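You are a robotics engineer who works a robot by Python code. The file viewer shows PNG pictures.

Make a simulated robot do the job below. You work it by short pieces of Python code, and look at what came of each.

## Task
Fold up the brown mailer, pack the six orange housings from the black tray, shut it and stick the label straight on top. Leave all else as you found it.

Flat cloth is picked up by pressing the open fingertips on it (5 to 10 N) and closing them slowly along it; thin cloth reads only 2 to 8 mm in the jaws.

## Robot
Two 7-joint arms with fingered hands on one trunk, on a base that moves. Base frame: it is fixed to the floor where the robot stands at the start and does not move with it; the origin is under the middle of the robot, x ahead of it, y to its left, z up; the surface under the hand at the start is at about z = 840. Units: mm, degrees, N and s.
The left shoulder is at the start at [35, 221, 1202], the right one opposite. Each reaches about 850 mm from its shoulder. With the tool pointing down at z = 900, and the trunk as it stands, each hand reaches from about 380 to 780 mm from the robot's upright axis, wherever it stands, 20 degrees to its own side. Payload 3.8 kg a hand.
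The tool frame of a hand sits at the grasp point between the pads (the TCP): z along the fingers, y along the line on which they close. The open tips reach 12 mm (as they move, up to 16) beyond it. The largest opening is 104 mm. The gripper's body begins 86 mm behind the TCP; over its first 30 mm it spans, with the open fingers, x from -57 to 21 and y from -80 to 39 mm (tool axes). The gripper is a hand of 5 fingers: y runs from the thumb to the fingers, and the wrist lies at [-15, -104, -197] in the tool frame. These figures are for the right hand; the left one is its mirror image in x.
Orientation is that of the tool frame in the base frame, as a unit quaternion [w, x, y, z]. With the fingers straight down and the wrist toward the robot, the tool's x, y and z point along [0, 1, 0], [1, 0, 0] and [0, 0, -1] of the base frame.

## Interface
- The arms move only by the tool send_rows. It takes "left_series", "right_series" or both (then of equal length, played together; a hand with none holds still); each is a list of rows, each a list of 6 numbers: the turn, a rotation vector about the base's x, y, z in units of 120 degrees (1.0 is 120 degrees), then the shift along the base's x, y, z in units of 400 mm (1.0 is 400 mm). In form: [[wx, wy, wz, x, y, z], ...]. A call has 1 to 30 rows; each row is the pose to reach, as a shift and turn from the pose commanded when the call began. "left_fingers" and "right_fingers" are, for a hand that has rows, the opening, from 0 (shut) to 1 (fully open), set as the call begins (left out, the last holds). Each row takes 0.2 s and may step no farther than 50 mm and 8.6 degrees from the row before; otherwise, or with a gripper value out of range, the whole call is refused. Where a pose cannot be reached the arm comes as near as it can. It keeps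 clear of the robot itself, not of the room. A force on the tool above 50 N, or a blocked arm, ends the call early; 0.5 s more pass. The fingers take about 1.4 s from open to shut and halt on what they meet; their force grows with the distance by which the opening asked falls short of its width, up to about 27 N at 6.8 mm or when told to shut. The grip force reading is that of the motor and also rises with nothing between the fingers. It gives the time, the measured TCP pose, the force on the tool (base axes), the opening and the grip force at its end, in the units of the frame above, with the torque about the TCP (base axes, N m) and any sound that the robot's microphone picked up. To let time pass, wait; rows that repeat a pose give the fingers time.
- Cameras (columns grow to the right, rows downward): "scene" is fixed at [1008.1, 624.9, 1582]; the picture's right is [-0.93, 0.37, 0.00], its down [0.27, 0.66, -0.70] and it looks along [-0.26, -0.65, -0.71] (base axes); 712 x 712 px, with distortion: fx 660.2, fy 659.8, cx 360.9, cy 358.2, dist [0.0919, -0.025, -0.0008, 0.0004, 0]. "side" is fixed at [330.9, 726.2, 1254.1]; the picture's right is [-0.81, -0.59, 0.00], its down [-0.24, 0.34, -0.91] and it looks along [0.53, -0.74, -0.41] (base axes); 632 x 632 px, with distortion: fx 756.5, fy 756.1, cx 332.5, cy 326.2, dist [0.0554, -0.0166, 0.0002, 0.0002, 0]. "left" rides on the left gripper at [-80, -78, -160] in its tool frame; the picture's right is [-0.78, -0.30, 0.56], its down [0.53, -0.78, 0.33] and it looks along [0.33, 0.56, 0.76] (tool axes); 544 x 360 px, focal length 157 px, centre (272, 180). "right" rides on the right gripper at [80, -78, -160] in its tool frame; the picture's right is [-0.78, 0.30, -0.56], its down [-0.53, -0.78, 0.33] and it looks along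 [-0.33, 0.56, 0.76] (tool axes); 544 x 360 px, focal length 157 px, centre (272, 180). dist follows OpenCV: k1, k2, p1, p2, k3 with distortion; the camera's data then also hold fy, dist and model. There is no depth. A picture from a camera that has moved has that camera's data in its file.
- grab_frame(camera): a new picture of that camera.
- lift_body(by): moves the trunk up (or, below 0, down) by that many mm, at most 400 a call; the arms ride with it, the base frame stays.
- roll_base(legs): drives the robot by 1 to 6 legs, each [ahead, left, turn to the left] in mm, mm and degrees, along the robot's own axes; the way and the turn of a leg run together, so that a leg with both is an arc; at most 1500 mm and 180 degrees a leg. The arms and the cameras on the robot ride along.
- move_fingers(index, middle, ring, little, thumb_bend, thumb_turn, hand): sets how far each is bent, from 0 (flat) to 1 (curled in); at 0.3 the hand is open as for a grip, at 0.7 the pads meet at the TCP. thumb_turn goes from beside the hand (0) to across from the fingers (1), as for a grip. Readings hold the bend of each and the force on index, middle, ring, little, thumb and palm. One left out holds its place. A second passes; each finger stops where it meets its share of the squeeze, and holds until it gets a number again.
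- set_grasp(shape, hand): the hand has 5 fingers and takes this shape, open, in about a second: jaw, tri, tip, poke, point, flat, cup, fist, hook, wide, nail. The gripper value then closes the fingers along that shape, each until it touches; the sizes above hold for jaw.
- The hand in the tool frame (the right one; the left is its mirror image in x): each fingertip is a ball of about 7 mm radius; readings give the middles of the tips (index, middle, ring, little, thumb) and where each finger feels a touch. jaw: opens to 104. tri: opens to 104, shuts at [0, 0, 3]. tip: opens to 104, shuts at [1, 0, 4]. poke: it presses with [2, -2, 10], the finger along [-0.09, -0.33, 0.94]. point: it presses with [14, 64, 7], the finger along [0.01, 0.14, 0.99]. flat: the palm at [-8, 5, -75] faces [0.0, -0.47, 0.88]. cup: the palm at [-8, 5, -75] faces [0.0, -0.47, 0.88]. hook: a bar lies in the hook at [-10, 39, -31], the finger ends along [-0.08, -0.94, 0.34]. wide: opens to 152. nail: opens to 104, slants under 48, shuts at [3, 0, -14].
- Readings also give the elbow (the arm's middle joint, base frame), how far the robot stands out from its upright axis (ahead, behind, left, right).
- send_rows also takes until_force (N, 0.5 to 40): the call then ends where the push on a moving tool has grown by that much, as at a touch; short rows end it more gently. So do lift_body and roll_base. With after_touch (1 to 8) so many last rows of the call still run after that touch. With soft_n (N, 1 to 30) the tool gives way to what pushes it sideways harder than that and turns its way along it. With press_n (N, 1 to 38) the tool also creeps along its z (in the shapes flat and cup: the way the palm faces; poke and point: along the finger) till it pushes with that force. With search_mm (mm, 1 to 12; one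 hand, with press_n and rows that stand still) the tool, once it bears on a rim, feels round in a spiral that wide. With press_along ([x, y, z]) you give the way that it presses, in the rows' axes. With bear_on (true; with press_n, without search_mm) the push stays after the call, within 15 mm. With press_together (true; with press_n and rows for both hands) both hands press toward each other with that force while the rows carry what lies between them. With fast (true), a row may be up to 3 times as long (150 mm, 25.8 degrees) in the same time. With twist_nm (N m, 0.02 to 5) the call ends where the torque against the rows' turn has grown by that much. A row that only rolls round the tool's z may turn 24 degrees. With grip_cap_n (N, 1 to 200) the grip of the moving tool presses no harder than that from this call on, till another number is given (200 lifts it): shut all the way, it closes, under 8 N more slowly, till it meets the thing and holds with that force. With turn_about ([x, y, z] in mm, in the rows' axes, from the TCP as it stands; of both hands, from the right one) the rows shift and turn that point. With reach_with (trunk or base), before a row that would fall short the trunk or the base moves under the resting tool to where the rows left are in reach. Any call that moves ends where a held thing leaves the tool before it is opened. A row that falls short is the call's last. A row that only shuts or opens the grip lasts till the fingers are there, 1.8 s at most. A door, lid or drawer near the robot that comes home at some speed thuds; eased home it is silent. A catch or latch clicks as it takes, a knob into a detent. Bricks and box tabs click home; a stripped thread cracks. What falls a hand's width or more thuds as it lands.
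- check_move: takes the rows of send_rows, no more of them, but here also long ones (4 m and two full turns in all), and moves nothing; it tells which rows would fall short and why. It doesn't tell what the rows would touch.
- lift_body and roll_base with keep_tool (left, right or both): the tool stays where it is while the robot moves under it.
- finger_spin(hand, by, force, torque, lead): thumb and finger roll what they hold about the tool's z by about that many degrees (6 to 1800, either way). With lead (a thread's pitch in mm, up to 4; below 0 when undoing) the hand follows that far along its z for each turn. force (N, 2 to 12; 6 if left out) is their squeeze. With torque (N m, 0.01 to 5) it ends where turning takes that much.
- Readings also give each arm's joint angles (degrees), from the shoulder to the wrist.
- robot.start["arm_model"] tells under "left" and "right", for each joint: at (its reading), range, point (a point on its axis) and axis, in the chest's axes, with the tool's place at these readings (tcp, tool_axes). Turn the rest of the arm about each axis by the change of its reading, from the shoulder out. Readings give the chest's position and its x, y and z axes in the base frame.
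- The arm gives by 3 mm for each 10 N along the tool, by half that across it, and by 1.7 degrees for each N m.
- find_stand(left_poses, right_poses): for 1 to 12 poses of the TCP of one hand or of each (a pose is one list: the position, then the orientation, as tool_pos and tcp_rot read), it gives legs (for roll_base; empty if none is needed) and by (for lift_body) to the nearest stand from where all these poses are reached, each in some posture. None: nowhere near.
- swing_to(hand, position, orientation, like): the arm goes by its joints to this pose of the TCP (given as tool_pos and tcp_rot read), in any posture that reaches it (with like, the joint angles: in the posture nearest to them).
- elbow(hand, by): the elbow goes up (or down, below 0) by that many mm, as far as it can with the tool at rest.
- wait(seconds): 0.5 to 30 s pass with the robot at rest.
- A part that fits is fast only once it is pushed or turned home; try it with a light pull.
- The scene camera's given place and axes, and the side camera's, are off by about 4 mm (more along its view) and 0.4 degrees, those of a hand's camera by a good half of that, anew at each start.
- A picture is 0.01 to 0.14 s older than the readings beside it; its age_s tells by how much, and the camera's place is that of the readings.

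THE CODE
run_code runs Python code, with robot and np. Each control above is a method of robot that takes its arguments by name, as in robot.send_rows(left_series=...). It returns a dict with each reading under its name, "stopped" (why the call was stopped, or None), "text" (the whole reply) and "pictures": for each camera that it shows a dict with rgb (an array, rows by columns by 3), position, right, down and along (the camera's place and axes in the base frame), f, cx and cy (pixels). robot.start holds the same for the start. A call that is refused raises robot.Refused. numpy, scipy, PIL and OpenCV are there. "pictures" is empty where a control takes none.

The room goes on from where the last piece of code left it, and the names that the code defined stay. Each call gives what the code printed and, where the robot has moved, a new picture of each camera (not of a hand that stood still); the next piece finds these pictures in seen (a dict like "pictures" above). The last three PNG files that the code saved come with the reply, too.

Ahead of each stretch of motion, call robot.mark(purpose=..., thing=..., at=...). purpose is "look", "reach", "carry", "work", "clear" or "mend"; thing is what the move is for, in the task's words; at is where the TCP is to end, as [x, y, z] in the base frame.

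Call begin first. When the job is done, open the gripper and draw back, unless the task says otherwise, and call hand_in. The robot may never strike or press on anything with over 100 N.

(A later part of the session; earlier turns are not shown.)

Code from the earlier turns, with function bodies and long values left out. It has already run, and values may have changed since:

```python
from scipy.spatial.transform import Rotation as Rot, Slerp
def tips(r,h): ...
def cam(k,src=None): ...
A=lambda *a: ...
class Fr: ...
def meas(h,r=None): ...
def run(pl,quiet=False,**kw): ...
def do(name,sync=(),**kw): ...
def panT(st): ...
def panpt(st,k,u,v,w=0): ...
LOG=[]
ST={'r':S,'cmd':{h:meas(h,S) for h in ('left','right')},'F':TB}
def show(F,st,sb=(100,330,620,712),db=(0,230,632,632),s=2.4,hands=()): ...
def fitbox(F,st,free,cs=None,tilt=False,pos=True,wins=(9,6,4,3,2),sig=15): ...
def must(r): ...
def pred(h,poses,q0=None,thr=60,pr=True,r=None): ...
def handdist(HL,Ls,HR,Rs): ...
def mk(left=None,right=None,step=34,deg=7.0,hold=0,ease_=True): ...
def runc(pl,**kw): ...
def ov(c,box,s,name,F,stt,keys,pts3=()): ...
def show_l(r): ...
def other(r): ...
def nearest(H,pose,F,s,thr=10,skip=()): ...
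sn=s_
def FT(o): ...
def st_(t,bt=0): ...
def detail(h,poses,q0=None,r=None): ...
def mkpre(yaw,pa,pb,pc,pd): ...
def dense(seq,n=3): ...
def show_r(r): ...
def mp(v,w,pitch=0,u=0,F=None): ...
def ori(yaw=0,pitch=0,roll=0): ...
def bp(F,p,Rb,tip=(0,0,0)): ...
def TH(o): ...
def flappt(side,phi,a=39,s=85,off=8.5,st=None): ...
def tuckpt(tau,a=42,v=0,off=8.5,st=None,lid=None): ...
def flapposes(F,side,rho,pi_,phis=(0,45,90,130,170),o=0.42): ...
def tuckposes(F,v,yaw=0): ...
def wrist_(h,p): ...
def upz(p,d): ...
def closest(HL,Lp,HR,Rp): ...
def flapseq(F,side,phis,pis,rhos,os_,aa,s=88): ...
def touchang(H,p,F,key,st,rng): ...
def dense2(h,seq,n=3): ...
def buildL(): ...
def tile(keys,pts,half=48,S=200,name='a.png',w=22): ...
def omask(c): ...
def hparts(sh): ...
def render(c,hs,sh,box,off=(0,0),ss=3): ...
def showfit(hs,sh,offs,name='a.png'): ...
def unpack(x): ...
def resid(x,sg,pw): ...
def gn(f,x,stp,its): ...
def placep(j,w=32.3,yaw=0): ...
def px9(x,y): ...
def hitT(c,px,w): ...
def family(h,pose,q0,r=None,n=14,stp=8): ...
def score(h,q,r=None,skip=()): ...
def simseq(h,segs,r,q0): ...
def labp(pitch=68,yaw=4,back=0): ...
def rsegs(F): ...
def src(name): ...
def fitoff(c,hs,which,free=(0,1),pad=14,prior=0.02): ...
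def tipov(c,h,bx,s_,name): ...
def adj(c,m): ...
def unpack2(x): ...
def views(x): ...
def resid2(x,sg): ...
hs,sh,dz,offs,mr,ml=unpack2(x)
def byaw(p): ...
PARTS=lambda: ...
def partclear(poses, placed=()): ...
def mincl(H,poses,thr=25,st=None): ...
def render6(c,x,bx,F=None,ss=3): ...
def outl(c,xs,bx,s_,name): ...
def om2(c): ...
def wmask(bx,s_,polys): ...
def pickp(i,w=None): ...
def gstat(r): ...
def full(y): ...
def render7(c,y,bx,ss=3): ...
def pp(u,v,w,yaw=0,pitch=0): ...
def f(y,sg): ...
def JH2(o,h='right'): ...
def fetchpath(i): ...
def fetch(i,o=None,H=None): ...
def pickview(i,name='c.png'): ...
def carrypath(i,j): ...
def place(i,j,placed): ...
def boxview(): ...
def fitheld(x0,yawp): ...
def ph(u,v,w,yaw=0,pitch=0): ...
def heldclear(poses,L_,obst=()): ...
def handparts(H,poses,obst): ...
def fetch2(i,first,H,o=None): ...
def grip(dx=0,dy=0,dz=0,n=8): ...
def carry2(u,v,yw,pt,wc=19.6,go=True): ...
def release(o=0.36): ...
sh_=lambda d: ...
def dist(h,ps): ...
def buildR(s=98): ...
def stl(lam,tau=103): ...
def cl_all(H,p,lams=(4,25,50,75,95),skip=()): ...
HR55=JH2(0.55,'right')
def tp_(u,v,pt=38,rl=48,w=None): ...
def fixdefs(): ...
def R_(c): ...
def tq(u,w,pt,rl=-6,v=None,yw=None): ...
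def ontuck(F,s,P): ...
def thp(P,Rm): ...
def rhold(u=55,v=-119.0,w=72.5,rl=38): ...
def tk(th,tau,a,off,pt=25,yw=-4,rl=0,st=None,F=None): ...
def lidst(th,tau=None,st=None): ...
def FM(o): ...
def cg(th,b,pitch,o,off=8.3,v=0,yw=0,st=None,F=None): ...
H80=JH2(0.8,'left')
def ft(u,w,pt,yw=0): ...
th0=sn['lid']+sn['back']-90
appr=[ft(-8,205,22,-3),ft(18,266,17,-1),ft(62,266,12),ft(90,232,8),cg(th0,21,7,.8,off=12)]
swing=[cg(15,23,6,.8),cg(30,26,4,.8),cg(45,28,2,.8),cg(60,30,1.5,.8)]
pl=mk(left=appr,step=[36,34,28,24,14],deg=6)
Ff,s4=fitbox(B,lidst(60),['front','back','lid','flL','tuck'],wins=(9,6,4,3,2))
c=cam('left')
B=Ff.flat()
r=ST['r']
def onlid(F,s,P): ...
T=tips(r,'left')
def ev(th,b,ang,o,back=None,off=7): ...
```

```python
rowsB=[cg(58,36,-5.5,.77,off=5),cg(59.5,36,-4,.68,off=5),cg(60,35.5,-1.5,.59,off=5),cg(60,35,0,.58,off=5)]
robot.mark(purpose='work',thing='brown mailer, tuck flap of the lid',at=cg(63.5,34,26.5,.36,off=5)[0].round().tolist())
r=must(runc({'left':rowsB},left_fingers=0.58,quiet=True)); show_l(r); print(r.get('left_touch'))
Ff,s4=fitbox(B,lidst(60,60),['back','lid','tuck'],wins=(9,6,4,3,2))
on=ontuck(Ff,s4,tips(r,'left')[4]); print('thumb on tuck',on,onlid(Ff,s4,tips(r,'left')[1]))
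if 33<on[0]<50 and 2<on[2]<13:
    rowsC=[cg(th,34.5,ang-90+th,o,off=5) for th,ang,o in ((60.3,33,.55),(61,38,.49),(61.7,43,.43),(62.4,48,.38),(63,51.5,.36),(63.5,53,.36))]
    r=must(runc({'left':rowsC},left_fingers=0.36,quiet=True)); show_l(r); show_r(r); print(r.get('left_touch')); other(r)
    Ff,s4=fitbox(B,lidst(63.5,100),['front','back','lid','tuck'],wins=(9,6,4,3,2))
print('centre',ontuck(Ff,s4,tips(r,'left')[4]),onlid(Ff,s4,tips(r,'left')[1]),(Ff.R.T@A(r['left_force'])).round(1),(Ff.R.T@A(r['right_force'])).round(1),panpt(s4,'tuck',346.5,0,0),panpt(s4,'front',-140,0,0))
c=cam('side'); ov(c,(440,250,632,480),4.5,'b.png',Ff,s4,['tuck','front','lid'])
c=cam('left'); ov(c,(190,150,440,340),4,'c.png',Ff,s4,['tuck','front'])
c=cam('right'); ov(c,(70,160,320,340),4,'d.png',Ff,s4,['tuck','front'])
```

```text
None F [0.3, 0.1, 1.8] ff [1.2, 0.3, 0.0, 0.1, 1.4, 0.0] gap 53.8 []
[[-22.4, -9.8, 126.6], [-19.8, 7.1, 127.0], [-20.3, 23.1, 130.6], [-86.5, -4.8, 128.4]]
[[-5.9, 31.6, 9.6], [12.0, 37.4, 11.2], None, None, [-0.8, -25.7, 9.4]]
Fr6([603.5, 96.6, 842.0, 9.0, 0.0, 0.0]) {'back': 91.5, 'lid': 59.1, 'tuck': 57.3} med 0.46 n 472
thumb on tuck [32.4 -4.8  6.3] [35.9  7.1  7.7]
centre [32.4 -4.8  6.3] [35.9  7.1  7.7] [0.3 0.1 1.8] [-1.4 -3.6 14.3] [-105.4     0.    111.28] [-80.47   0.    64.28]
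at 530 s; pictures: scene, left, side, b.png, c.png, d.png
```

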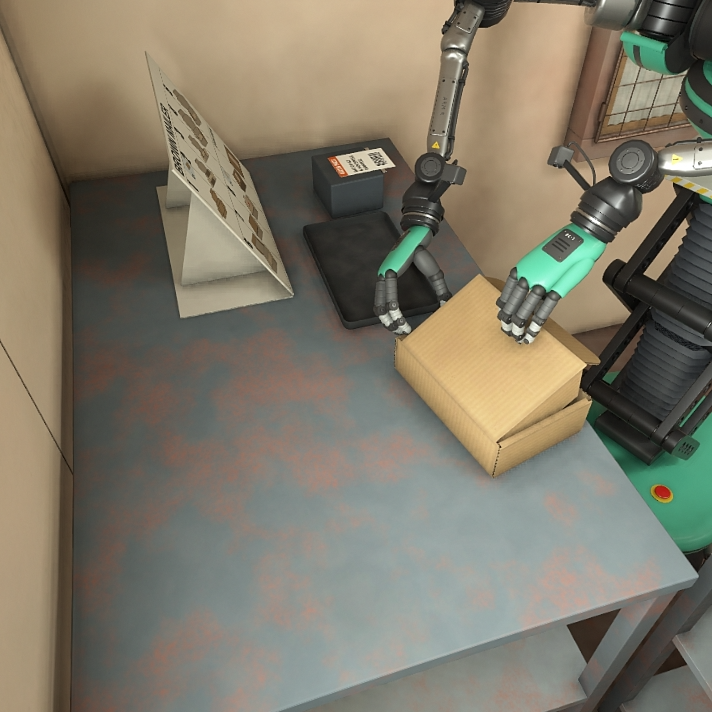

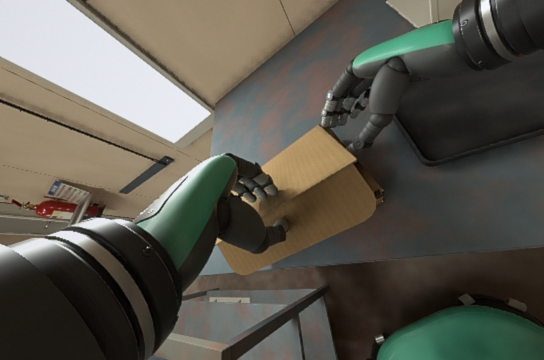

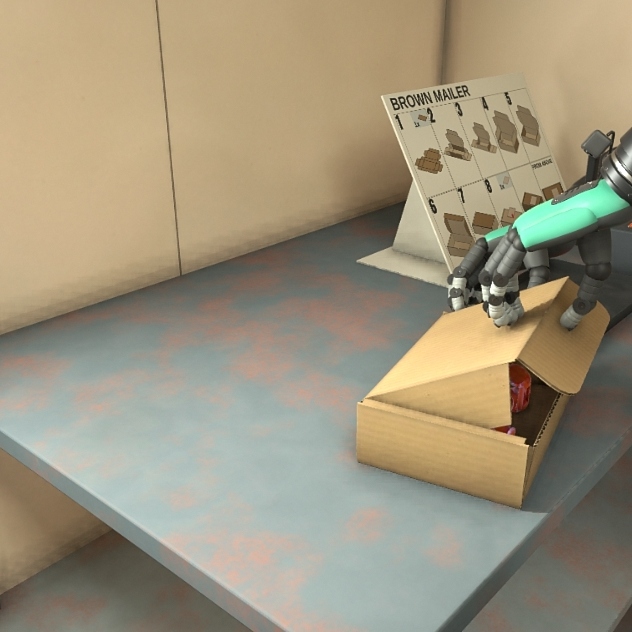

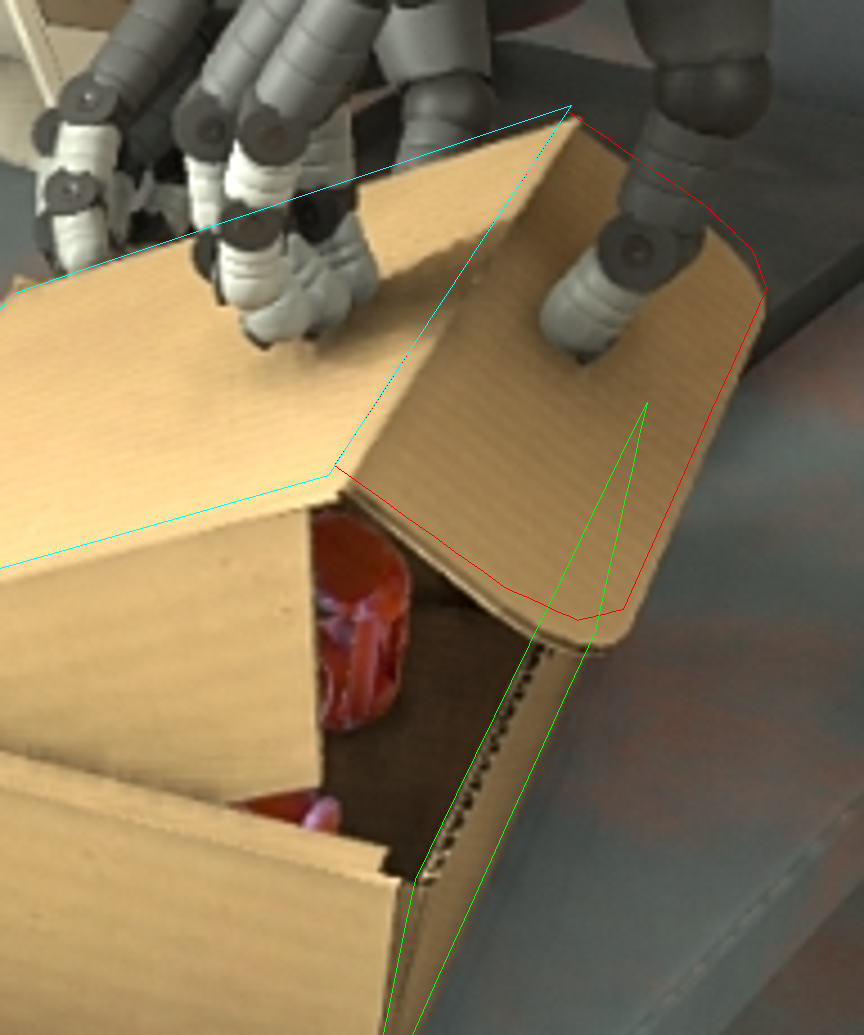

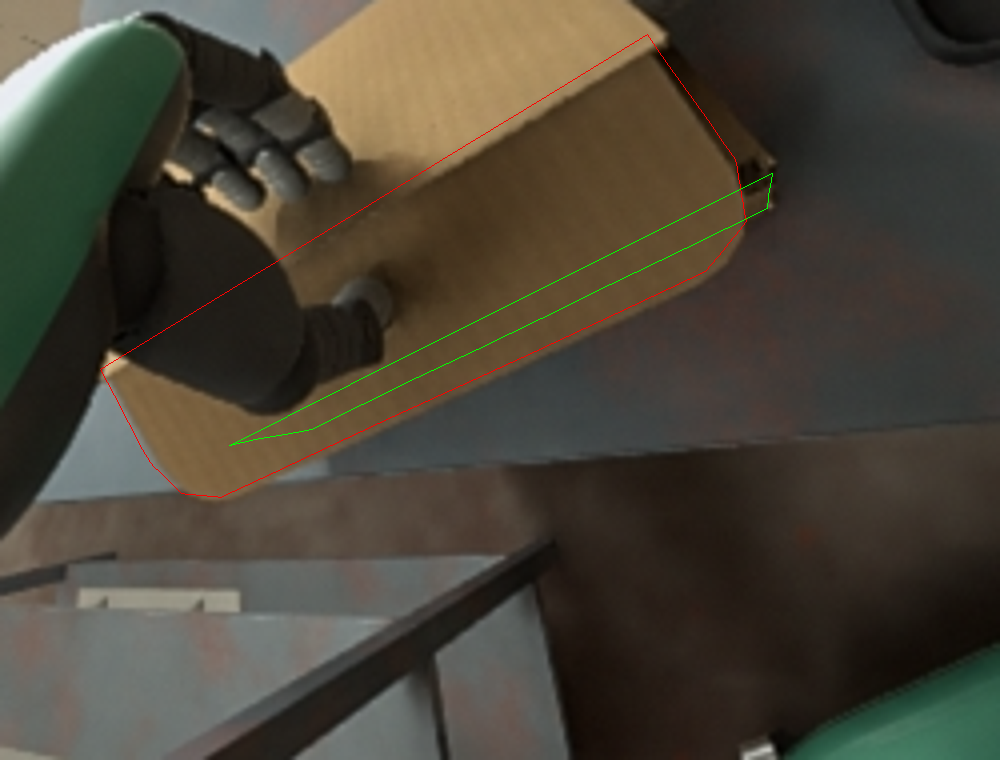

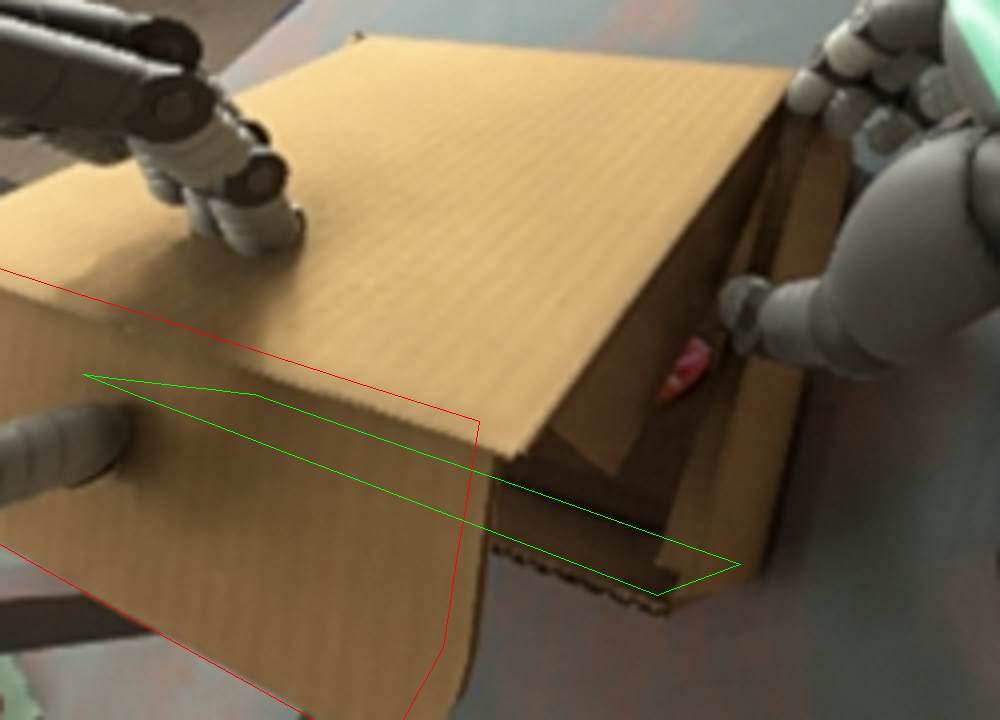

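```python
r=ST['r']; print(r['left_fingertips'],r['left_bend'],r['left_finger_gap'],r['left_finger_force'])
for x in LOG[-3:]: print(x['left_fingertips'],x['left_bend'])
best=None
for th,ta,bk in ((62,60,91),(63,62,92),(64,58,93)):
    F_,s_=fitbox(B,lidst(th,ta,dict(sn,back=bk)),['back','lid','tuck'],wins=(4,3,2),pos=False)
    print('  theta',s_['lid']+s_['back']-90,ontuck(F_,s_,tips(r,'left')[4]),onlid(F_,s_,tips(r,'left')[1]))
s4=s_
c=cam('side'); ov(c,(440,250,632,480),4.5,'b.png',B,s4,['tuck','front','lid','flL'])
c=cam('scene'); ov(c,(380,250,620,490),4,'a.png',B,s4,['tuck','lid','flL','back'])
```

```text
[[-6.0, 34.8, 4.1], [10.9, 37.4, 3.7], [26.9, 37.0, 0.1], [43.5, 39.8, -11.4], [-0.9, -29.3, 2.5]] [0.48, 0.46, 0.46, 0.47, 0.51, 1.0] 53.8 12.0
[[-5.7, 49.8, 4.3], [10.1, 49.0, 3.0], [26.5, 49.6, 0.2], [43.0, 49.4, -15.0], [-0.4, -49.0, 2.8]] [0.38, 0.38, 0.38, 0.39, 0.37, 0.98]
[[-6.0, 49.1, 2.7], [11.4, 48.9, 3.4], [26.5, 49.6, 0.2], [42.8, 49.8, -15.2], [-0.4, -49.0, 2.8]] [0.38, 0.38, 0.38, 0.38, 0.37, 0.98]
[[-6.0, 34.8, 4.1], [10.9, 37.4, 3.7], [26.9, 37.0, 0.1], [43.5, 39.8, -11.4], [-0.9, -29.3, 2.5]] [0.48, 0.46, 0.46, 0.47, 0.51, 1.0]
Fr6([603.4, 96.6, 842.0, 9.0, 0.0, 0.0]) {'back': 91.4, 'lid': 60.9, 'tuck': 57.6} med 0.49 n 465
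  theta 62.23572296866101 [28.7 -4.8  9.6] [36.2  7.1 10.8]
Fr6([603.4, 96.6, 842.0, 9.0, 0.0, 0.0]) {'back': 91.5, 'lid': 60.8, 'tuck': 57.7} med 0.48 n 465
  theta 62.23181598918899 [28.5 -4.8  9.6] [36.3  7.1 10.8]
Fr6([603.4, 96.6, 842.0, 9.0, 0.0, 0.0]) {'back': 91.5, 'lid': 60.8, 'tuck': 57.6} med 0.48 n 465
  theta 62.27362634148486 [28.5 -4.8  9.6] [36.3  7.1 10.9]
at 530 s; pictures: b.png, a.png
```

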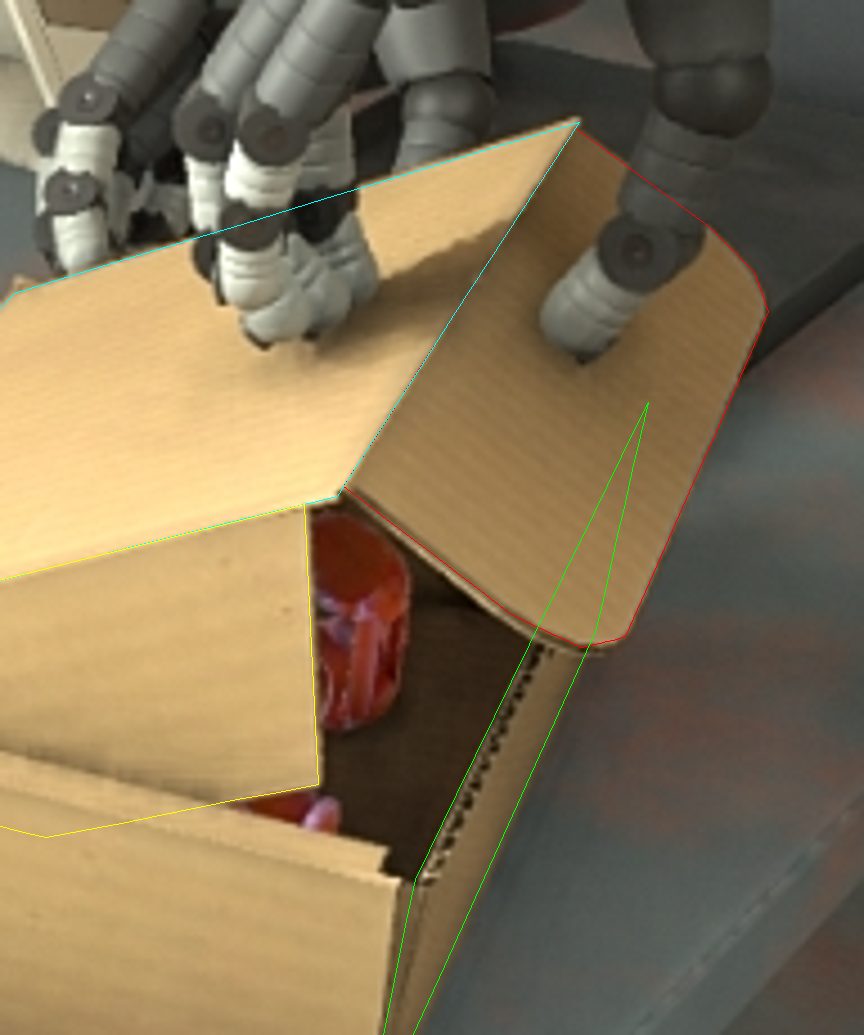

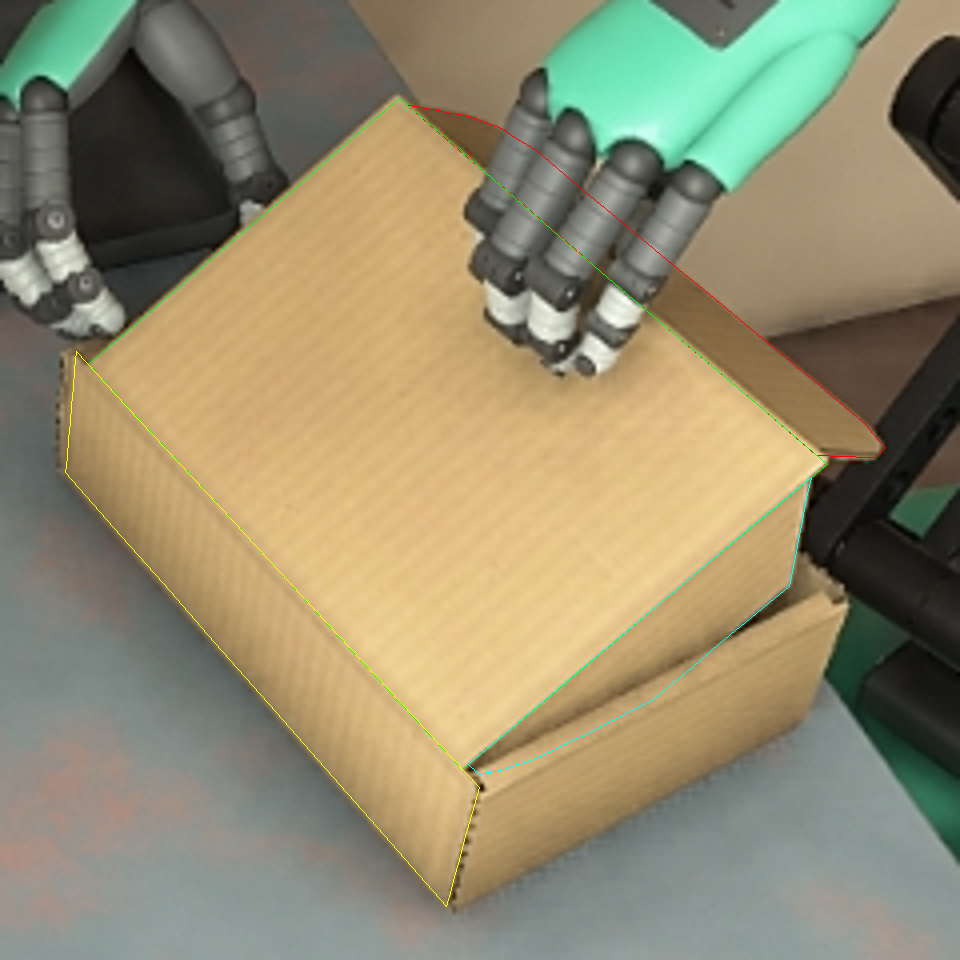

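```python
r=do('wait',seconds=0.5); print(r['left_fingertips'],r['left_bend'],r['left_finger_gap'],r['left_finger_force'],r['left_finger forces'],r.get('left_touch'),(B.R.T@A(r['left_force'])).round(1))
F_,s4=fitbox(B,s4,['back','lid','tuck'],wins=(4,3,2),pos=False)
print('  theta',s4['lid']+s4['back']-90,ontuck(B,s4,tips(r,'left')[4]),[onlid(B,s4,p) for p in tips(r,'left')[:3]])
print(B.inv(ST['cmd']['left'][0]).round(1),B.inv(meas('left')[0]).round(1))
```

```text
[[-6.4, 32.4, 3.4], [11.7, 34.0, 3.8], [26.6, 31.6, 0.9], [42.6, 35.1, -10.9], [0.2, -31.8, 2.8]] [0.5, 0.49, 0.51, 0.5, 0.54, 1.0] 48.5 0.0 [0.2, 1.2, 0.0, 0.0, 0.0, 0.0] [None, [11.5, 33.0, 12.3], None, None, None] [ 1.2 -0.1  1.7]
Fr6([603.4, 96.6, 842.0, 9.0, 0.0, 0.0]) {'back': 91.2, 'lid': 60.6, 'tuck': 57.0} med 0.48 n 463
  theta 61.85986285875657 [32.3 -3.6  9.7] [array([ 31.3, -10.1,   7.9]), array([32.8,  8. ,  8.2]), array([29.3, 22.9,  9.6])]
[-58.3  -2.5 130. ] [-57.4  -3.8 130.8]
at 531 s; pictures: scene, left, side
```

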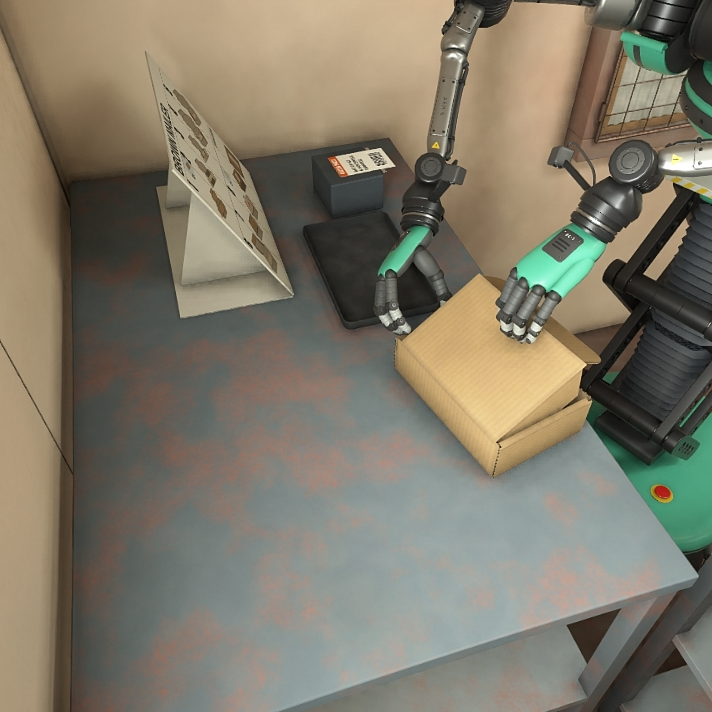

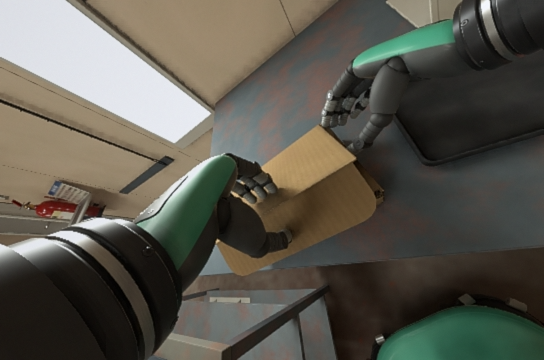

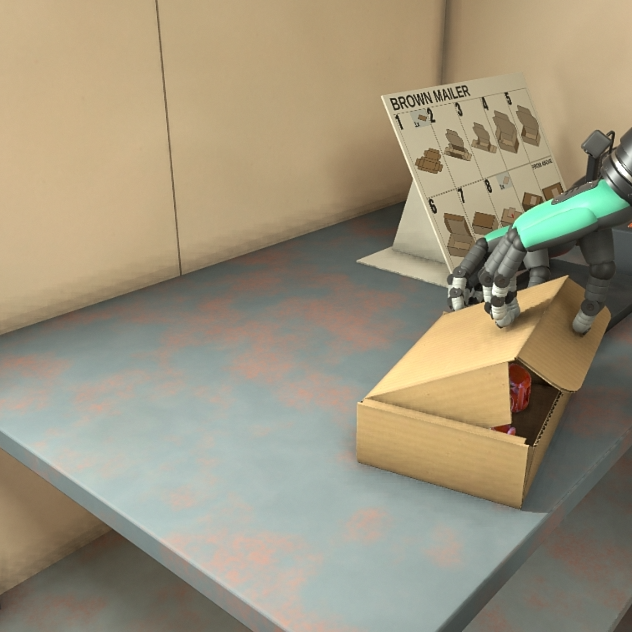

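```python
r=do('wait',seconds=0.5); print(r['left_fingertips'],r['left_bend'],r['left_finger_gap'],r['left_finger_force'],r['left_finger forces'],r.get('left_touch'),(B.R.T@A(r['left_force'])).round(1))
F_,s4=fitbox(B,s4,['back','lid','tuck'],wins=(4,3,2),pos=False)
print('  theta',s4['lid']+s4['back']-90,ontuck(B,s4,tips(r,'left')[4]),[onlid(B,s4,p) for p in tips(r,'left')[:3]])
print(B.inv(ST['cmd']['left'][0]).round(1),B.inv(meas('left')[0]).round(1))
```

```text
[[-5.7, 37.6, 3.3], [11.5, 39.2, 4.0], [26.8, 37.8, 0.7], [42.8, 38.9, -12.3], [-0.5, -37.5, 3.5]] [0.47, 0.45, 0.47, 0.47, 0.47, 1.0] 61.1 0.2 [0.1, 1.4, 0.0, 0.1, 0.0, 0.0] [None, [12.6, 38.4, 11.3], None, None, None] [ 0.4 -1.   1.1]
Fr6([603.4, 96.6, 842.0, 9.0, 0.0, 0.0]) {'back': 91.4, 'lid': 58.9, 'tuck': 56.2} med 0.47 n 471
  theta 60.27472271252523 [40.9 -4.4  7.8] [array([36. , -9.4,  7.6]), array([37.7,  7.8,  7.8]), array([34.8, 23.1,  9.9])]
[-58.3  -2.5 130. ] [-57.   -3.8 130.9]
at 532 s; pictures: scene, left, side
```

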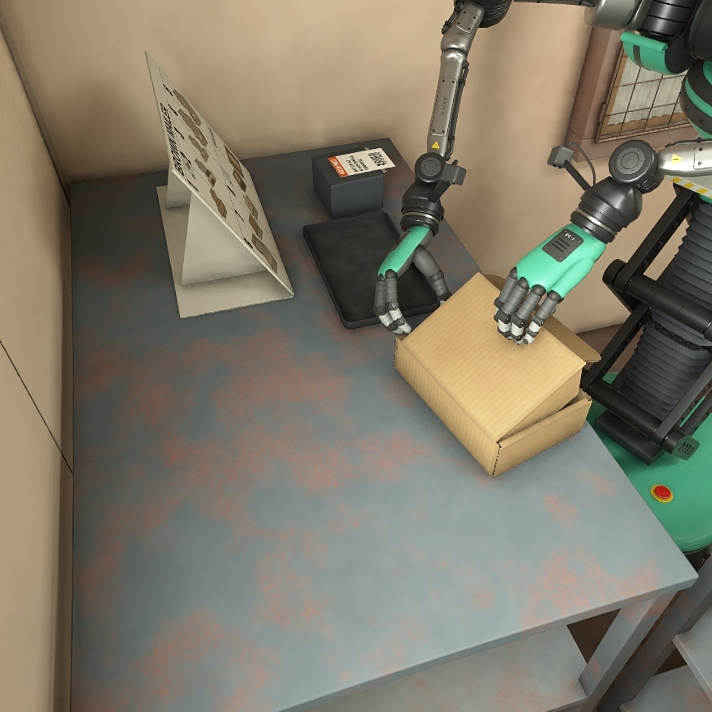

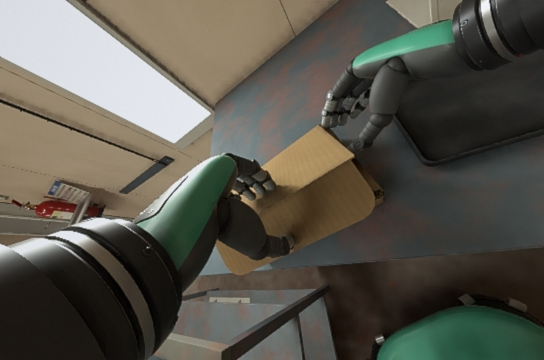

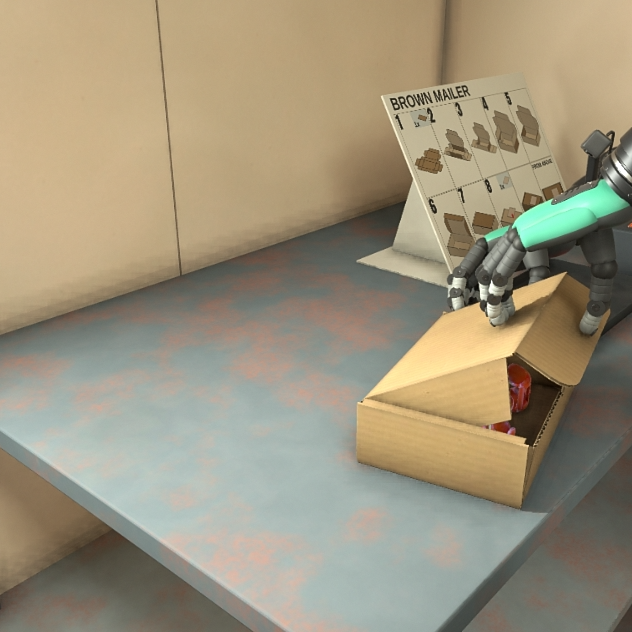

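```python
sn.update(s4); OO=0.58
FMo=A([2.5,38.4,3.7]); THo=A([0,-37.6,3.2]); D_=np.linalg.norm((FMo-THo)[1:])
def cg2(th,tau,a,back,offt=7.0,offf=7.2):
    st=lidst(th,tau,dict(sn,back=back))
    Pt=panpt(st,'tuck',289.5+a,-2.5,-offt); bb=onlid(B,st,B.p(Pt)); dn=offf-bb[2]
    Pf=panpt(st,'lid',289.5-bb[0]-np.sqrt(D_**2-dn**2),0,-offf); pt=np.degrees(np.arctan2(Pf[2]-Pt[2],Pf[0]-Pt[0]))-0.4
    return bp(B,Pt,ori(0,pt,0),THo),st,pt,bb[0]+np.sqrt(D_**2-dn**2)
way=[]
for a_ in ((60.5,66,40,91,7.2),(61.5,78,38.5,88.5,6.5),(62.5,89,37,86.5,5.8),(63.5,98,36,86,5.2)):
    p,st,pt,b_=cg2(*a_); way.append(p); print(a_,round(pt,1),round(b_,1),B.inv(p[0]+p[1]@THo).round(1),panpt(st,'tuck',346.5,0,0).round(1))
pl=mk(left=way,step=7,deg=4); n=len(pl['left'])
Rc=ST['cmd']['right']; pl['right']=[upz(Rc,-2)]+[upz(Rc,-4)]*(n-1)
robot.mark(purpose='work',thing='brown mailer, tuck flap of the lid',at=way[-1][0].round().tolist())
r=runc(pl,quiet=True); show_l(r); show_r(r); print(r.get('left_touch'),r['left_finger_force']); other(r)
Ff,s4=fitbox(B,st,['front','back','lid','tuck'],wins=(9,6,4,3,2))
print('theta',s4['lid']+s4['back']-90,ontuck(Ff,s4,tips(r,'left')[4]),onlid(Ff,s4,tips(r,'left')[1]),(Ff.R.T@A(r['left_force'])).round(1),(Ff.R.T@A(r['right_force'])).round(1),panpt(s4,'tuck',346.5,0,0),panpt(s4,'front',-140,0,0))
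c=cam('side'); ov(c,(440,250,632,480),4.5,'b.png',Ff,s4,['tuck','front','lid'])
c=cam('left'); ov(c,(190,150,440,340),4,'c.png',Ff,s4,['tuck','front'])
c=adj(cam('right'),mr); ov(c,(70,160,320,340),4,'d.png',Ff,s4,['tuck','front'])
```

```text
(60.5, 66, 40, 91, 7.2) 2.6 41.3 [-90.7  -2.5 120.3] [-100.1    0.   104.4]
(61.5, 78, 38.5, 88.5, 6.5) 6.0 47.9 [-82.7  -2.5 110.9] [-89.8   0.   92.6]
(62.5, 89, 37, 86.5, 5.8) 7.5 55.5 [-74.5  -2.5 103.8] [-79.    0.   83.5]
(63.5, 98, 36, 86, 5.2) 8.1 62.2 [-68.7  -2.5  98.7] [-70.5   0.   77.2]
None F [-4.3, -0.8, 2.3] ff [0.2, 0.5, 0.0, 0.1, 4.4, 0.0] gap 61.6 []
[[3.6, -8.6, 108.5], [3.3, 8.7, 108.8], [3.5, 24.3, 112.2], [-73.0, -3.0, 99.6]]
None F [3.0, -1.9, 18.4] ff [11.7, 0.0, 0.0, 0.0, 6.9, 0.0] gap 53.4 LF [-4.3, -0.8, 2.3] []
[[60.5, -118.4, 73.6], [60.5, -131.3, 58.6], [60.1, -145.5, 48.9], [-5.2, -119.8, 75.0]]
[None, [13.9, 35.7, 12.3], None, None, [1.1, -35.0, 5.3]] 0.0
['clock: 534.4']
Fr6([603.5, 96.6, 842.0, 9.0, 0.0, 0.0]) {'front': 86.6, 'back': 91.3, 'lid': 61.6, 'tuck': 99.3} med 0.45 n 453
theta 62.97167867267501 [36.1 -3.   4.6] [65.1  8.7  6.6] [-4.4 -0.1  2.3] [ 2.7 -2.3 18.4] [-75.05   0.    78.29] [-80.3    0.    64.29]
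at 534 s; pictures: scene, right, left, side, b.png, c.png, d.png
```

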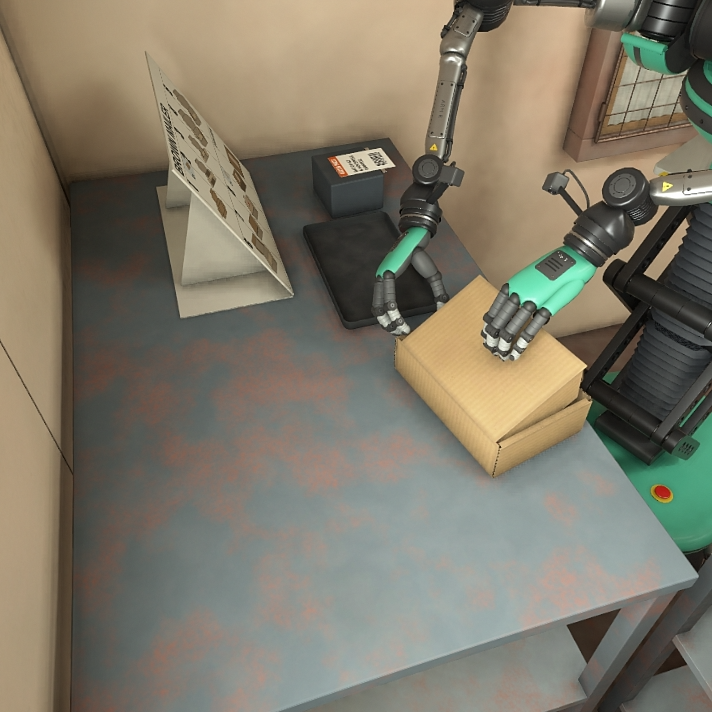

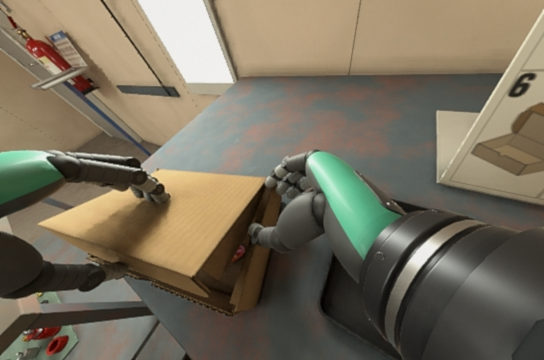

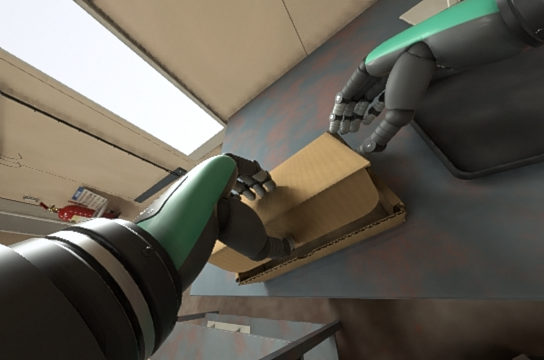

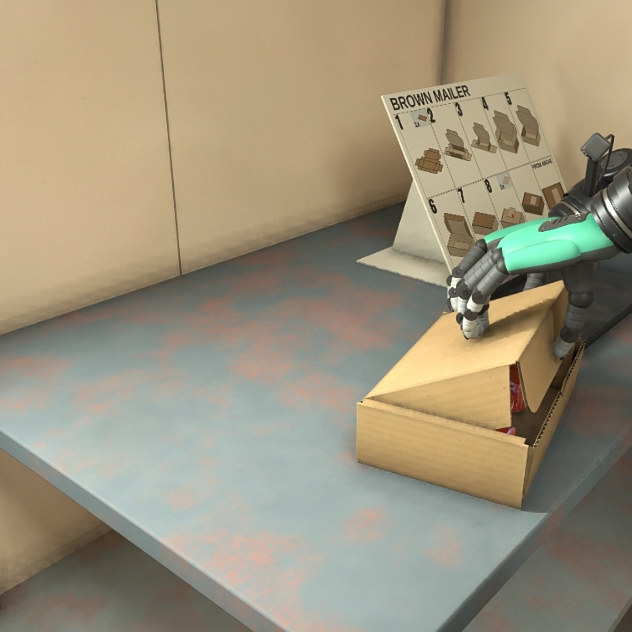

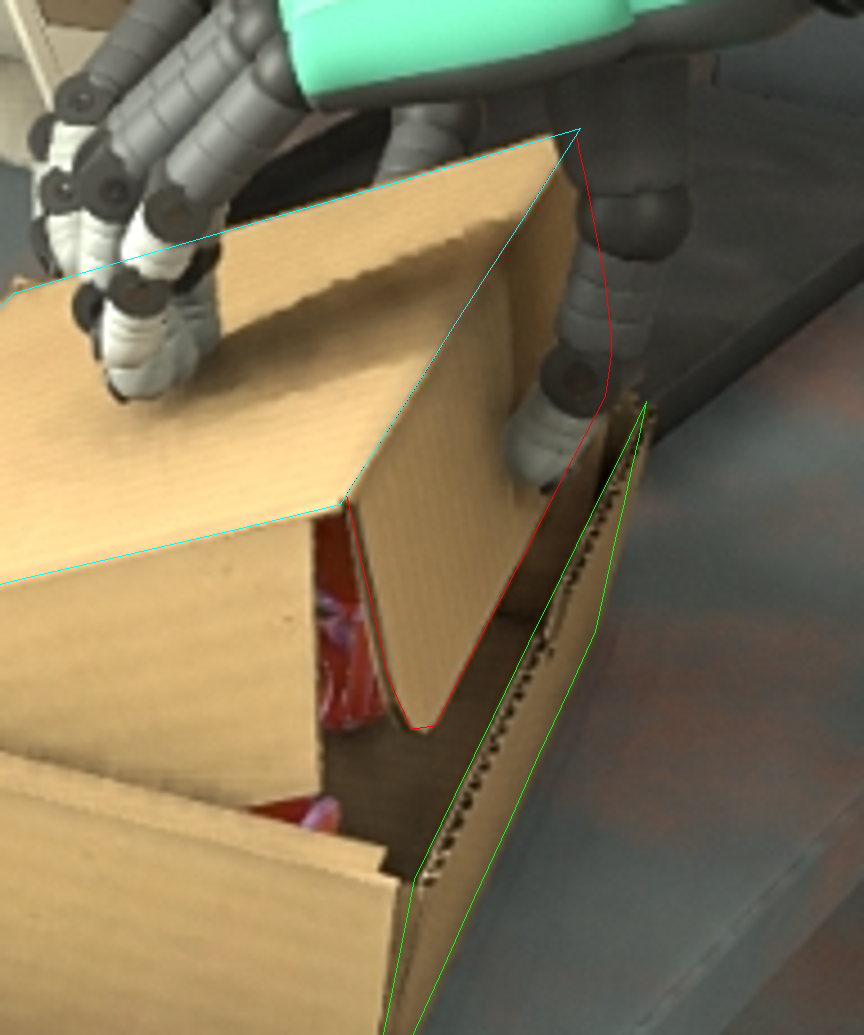

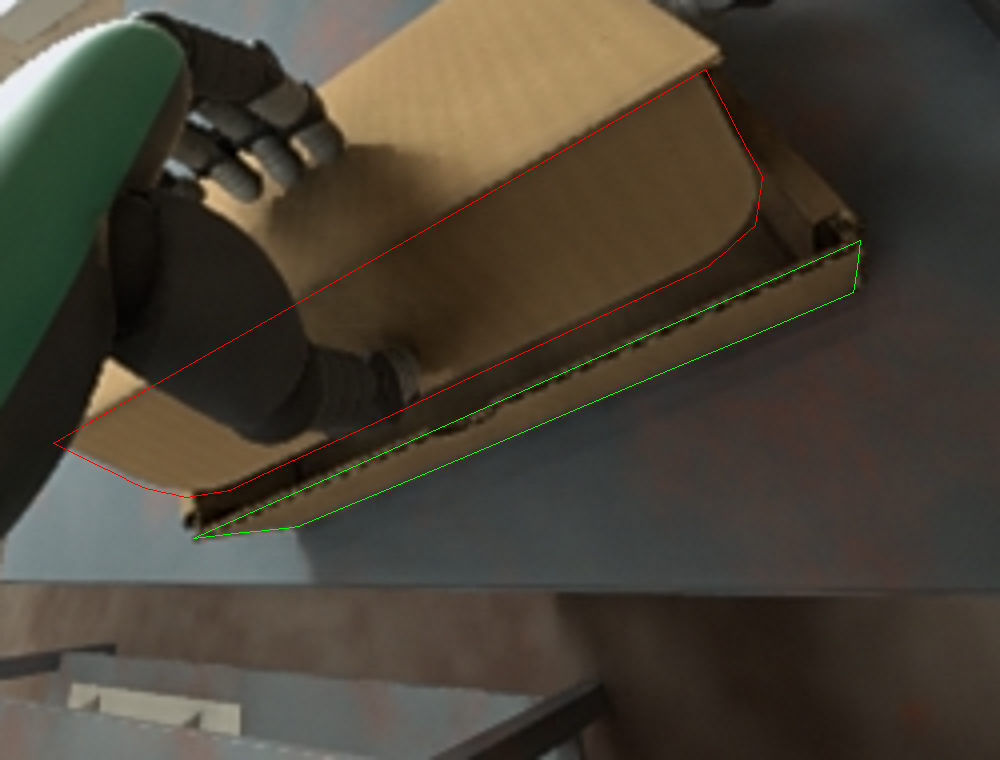

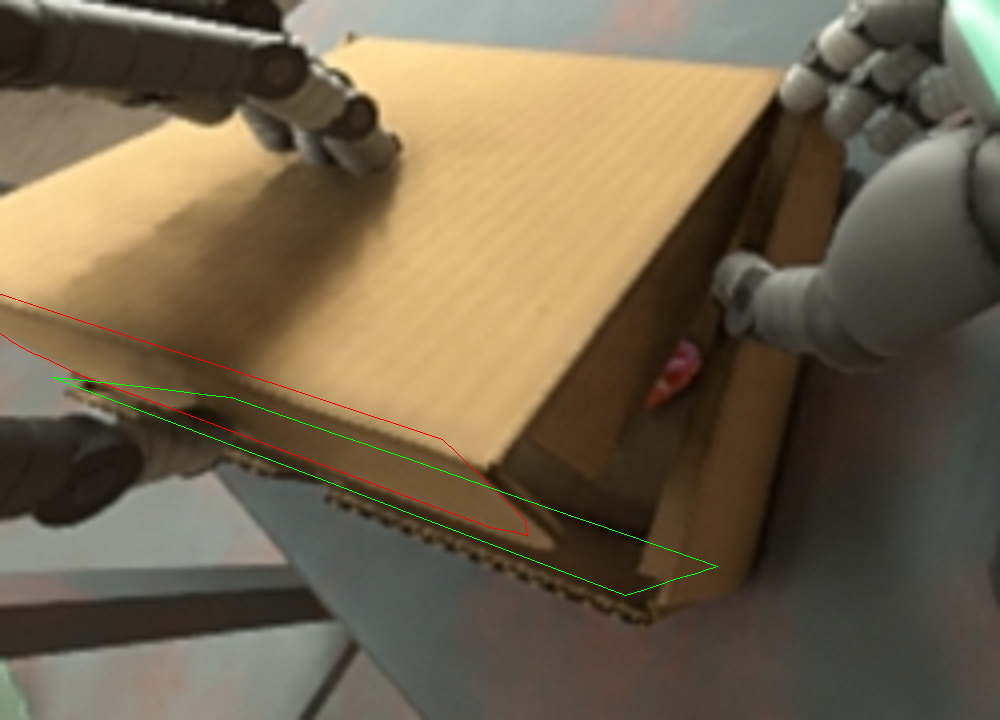

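```python
B=Ff.flat(); sn.update(s4)
Hn=B.p(panpt(sn,'lid',140.5,0,0))
def roth(p,d,du=0):
    Rr=Rot.from_rotvec(B.R@A([0,-np.radians(d),0])).as_matrix(); return (Hn+Rr@(p[0]-Hn)+B.R@A([du,0,0]),Rr@p[1])
Lc=ST['cmd']['left']
way=[roth(Lc,2,0.6),roth(Lc,4.5,1.0),roth(Lc,7,1.0),roth(Lc,9,0.5)]
print([B.inv(p[0]+p[1]@THo).round(1) for p in way],[B.inv(p[0]+p[1]@FMo).round(1) for p in way])
robot.mark(purpose='work',thing='brown mailer, lid',at=way[-1][0].round().tolist())
r=run({'left':way},until_force=7,quiet=True); show_l(r); show_r(r); print(r.get('left_touch')); other(r)
Ff,s4=fitbox(B,lidst(72,99),['front','back','lid','tuck'],wins=(6,4,3,2))
print('theta',s4['lid']+s4['back']-90,ontuck(Ff,s4,tips(r,'left')[4]),onlid(Ff,s4,tips(r,'left')[1]),(Ff.R.T@A(r['left_force'])).round(1),panpt(s4,'tuck',346.5,0,0),panpt(s4,'front',-140,0,0))
c=cam('side'); ov(c,(440,250,632,480),4.5,'b.png',Ff,s4,['tuck','front','lid'])
c=cam('left'); ov(c,(190,150,440,340),4,'c.png',Ff,s4,[])
```

```text
[array([-69.3,  -2.5,  93.7]), array([-70. ,  -2.5,  87.4]), array([-70.9,  -2.5,  81. ]), array([-71.8,  -2.5,  75.8])] [array([  5.6,  -0. , 106.5]), array([  4.3,  -0. , 103.4]), array([  2.7,  -0. , 100.2]), array([ 1. , -0. , 97.7])]
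None F [-4.5, -0.8, 1.8] ff [0.3, 0.8, 0.0, 0.0, 4.3, 0.1] gap 60.0 []
[[-3.1, -8.3, 99.2], [-3.4, 9.0, 99.6], [-3.7, 24.6, 102.9], [-74.4, -1.0, 79.0]]
None F [2.3, -3.2, 18.2] ff [11.7, 0.0, 0.0, 0.1, 6.6, 0.0] gap 53.2 LF [-4.5, -0.8, 1.8] []
[[60.3, -118.5, 73.6], [60.3, -131.3, 58.6], [59.8, -145.5, 48.9], [-5.3, -119.6, 75.0]]
[[-6.1, 32.8, 8.4], [13.4, 35.3, 11.5], None, None, [0.9, -32.3, 4.9]]
['clock: 535.7']
Fr6([603.7, 97.0, 842.0, 8.8, 0.0, 0.0]) {'front': 83.6, 'back': 91.3, 'lid': 69.5, 'tuck': 95.7} med 0.42 n 428
theta 70.78721761315697 [36.  -1.7  0.6] [63.2  8.6  6.8] [-4.6 -0.1  1.8] [-79.02   0.    58.5 ] [-83.63   0.    64.  ]
at 536 s; pictures: scene, left, side, b.png, c.png
```

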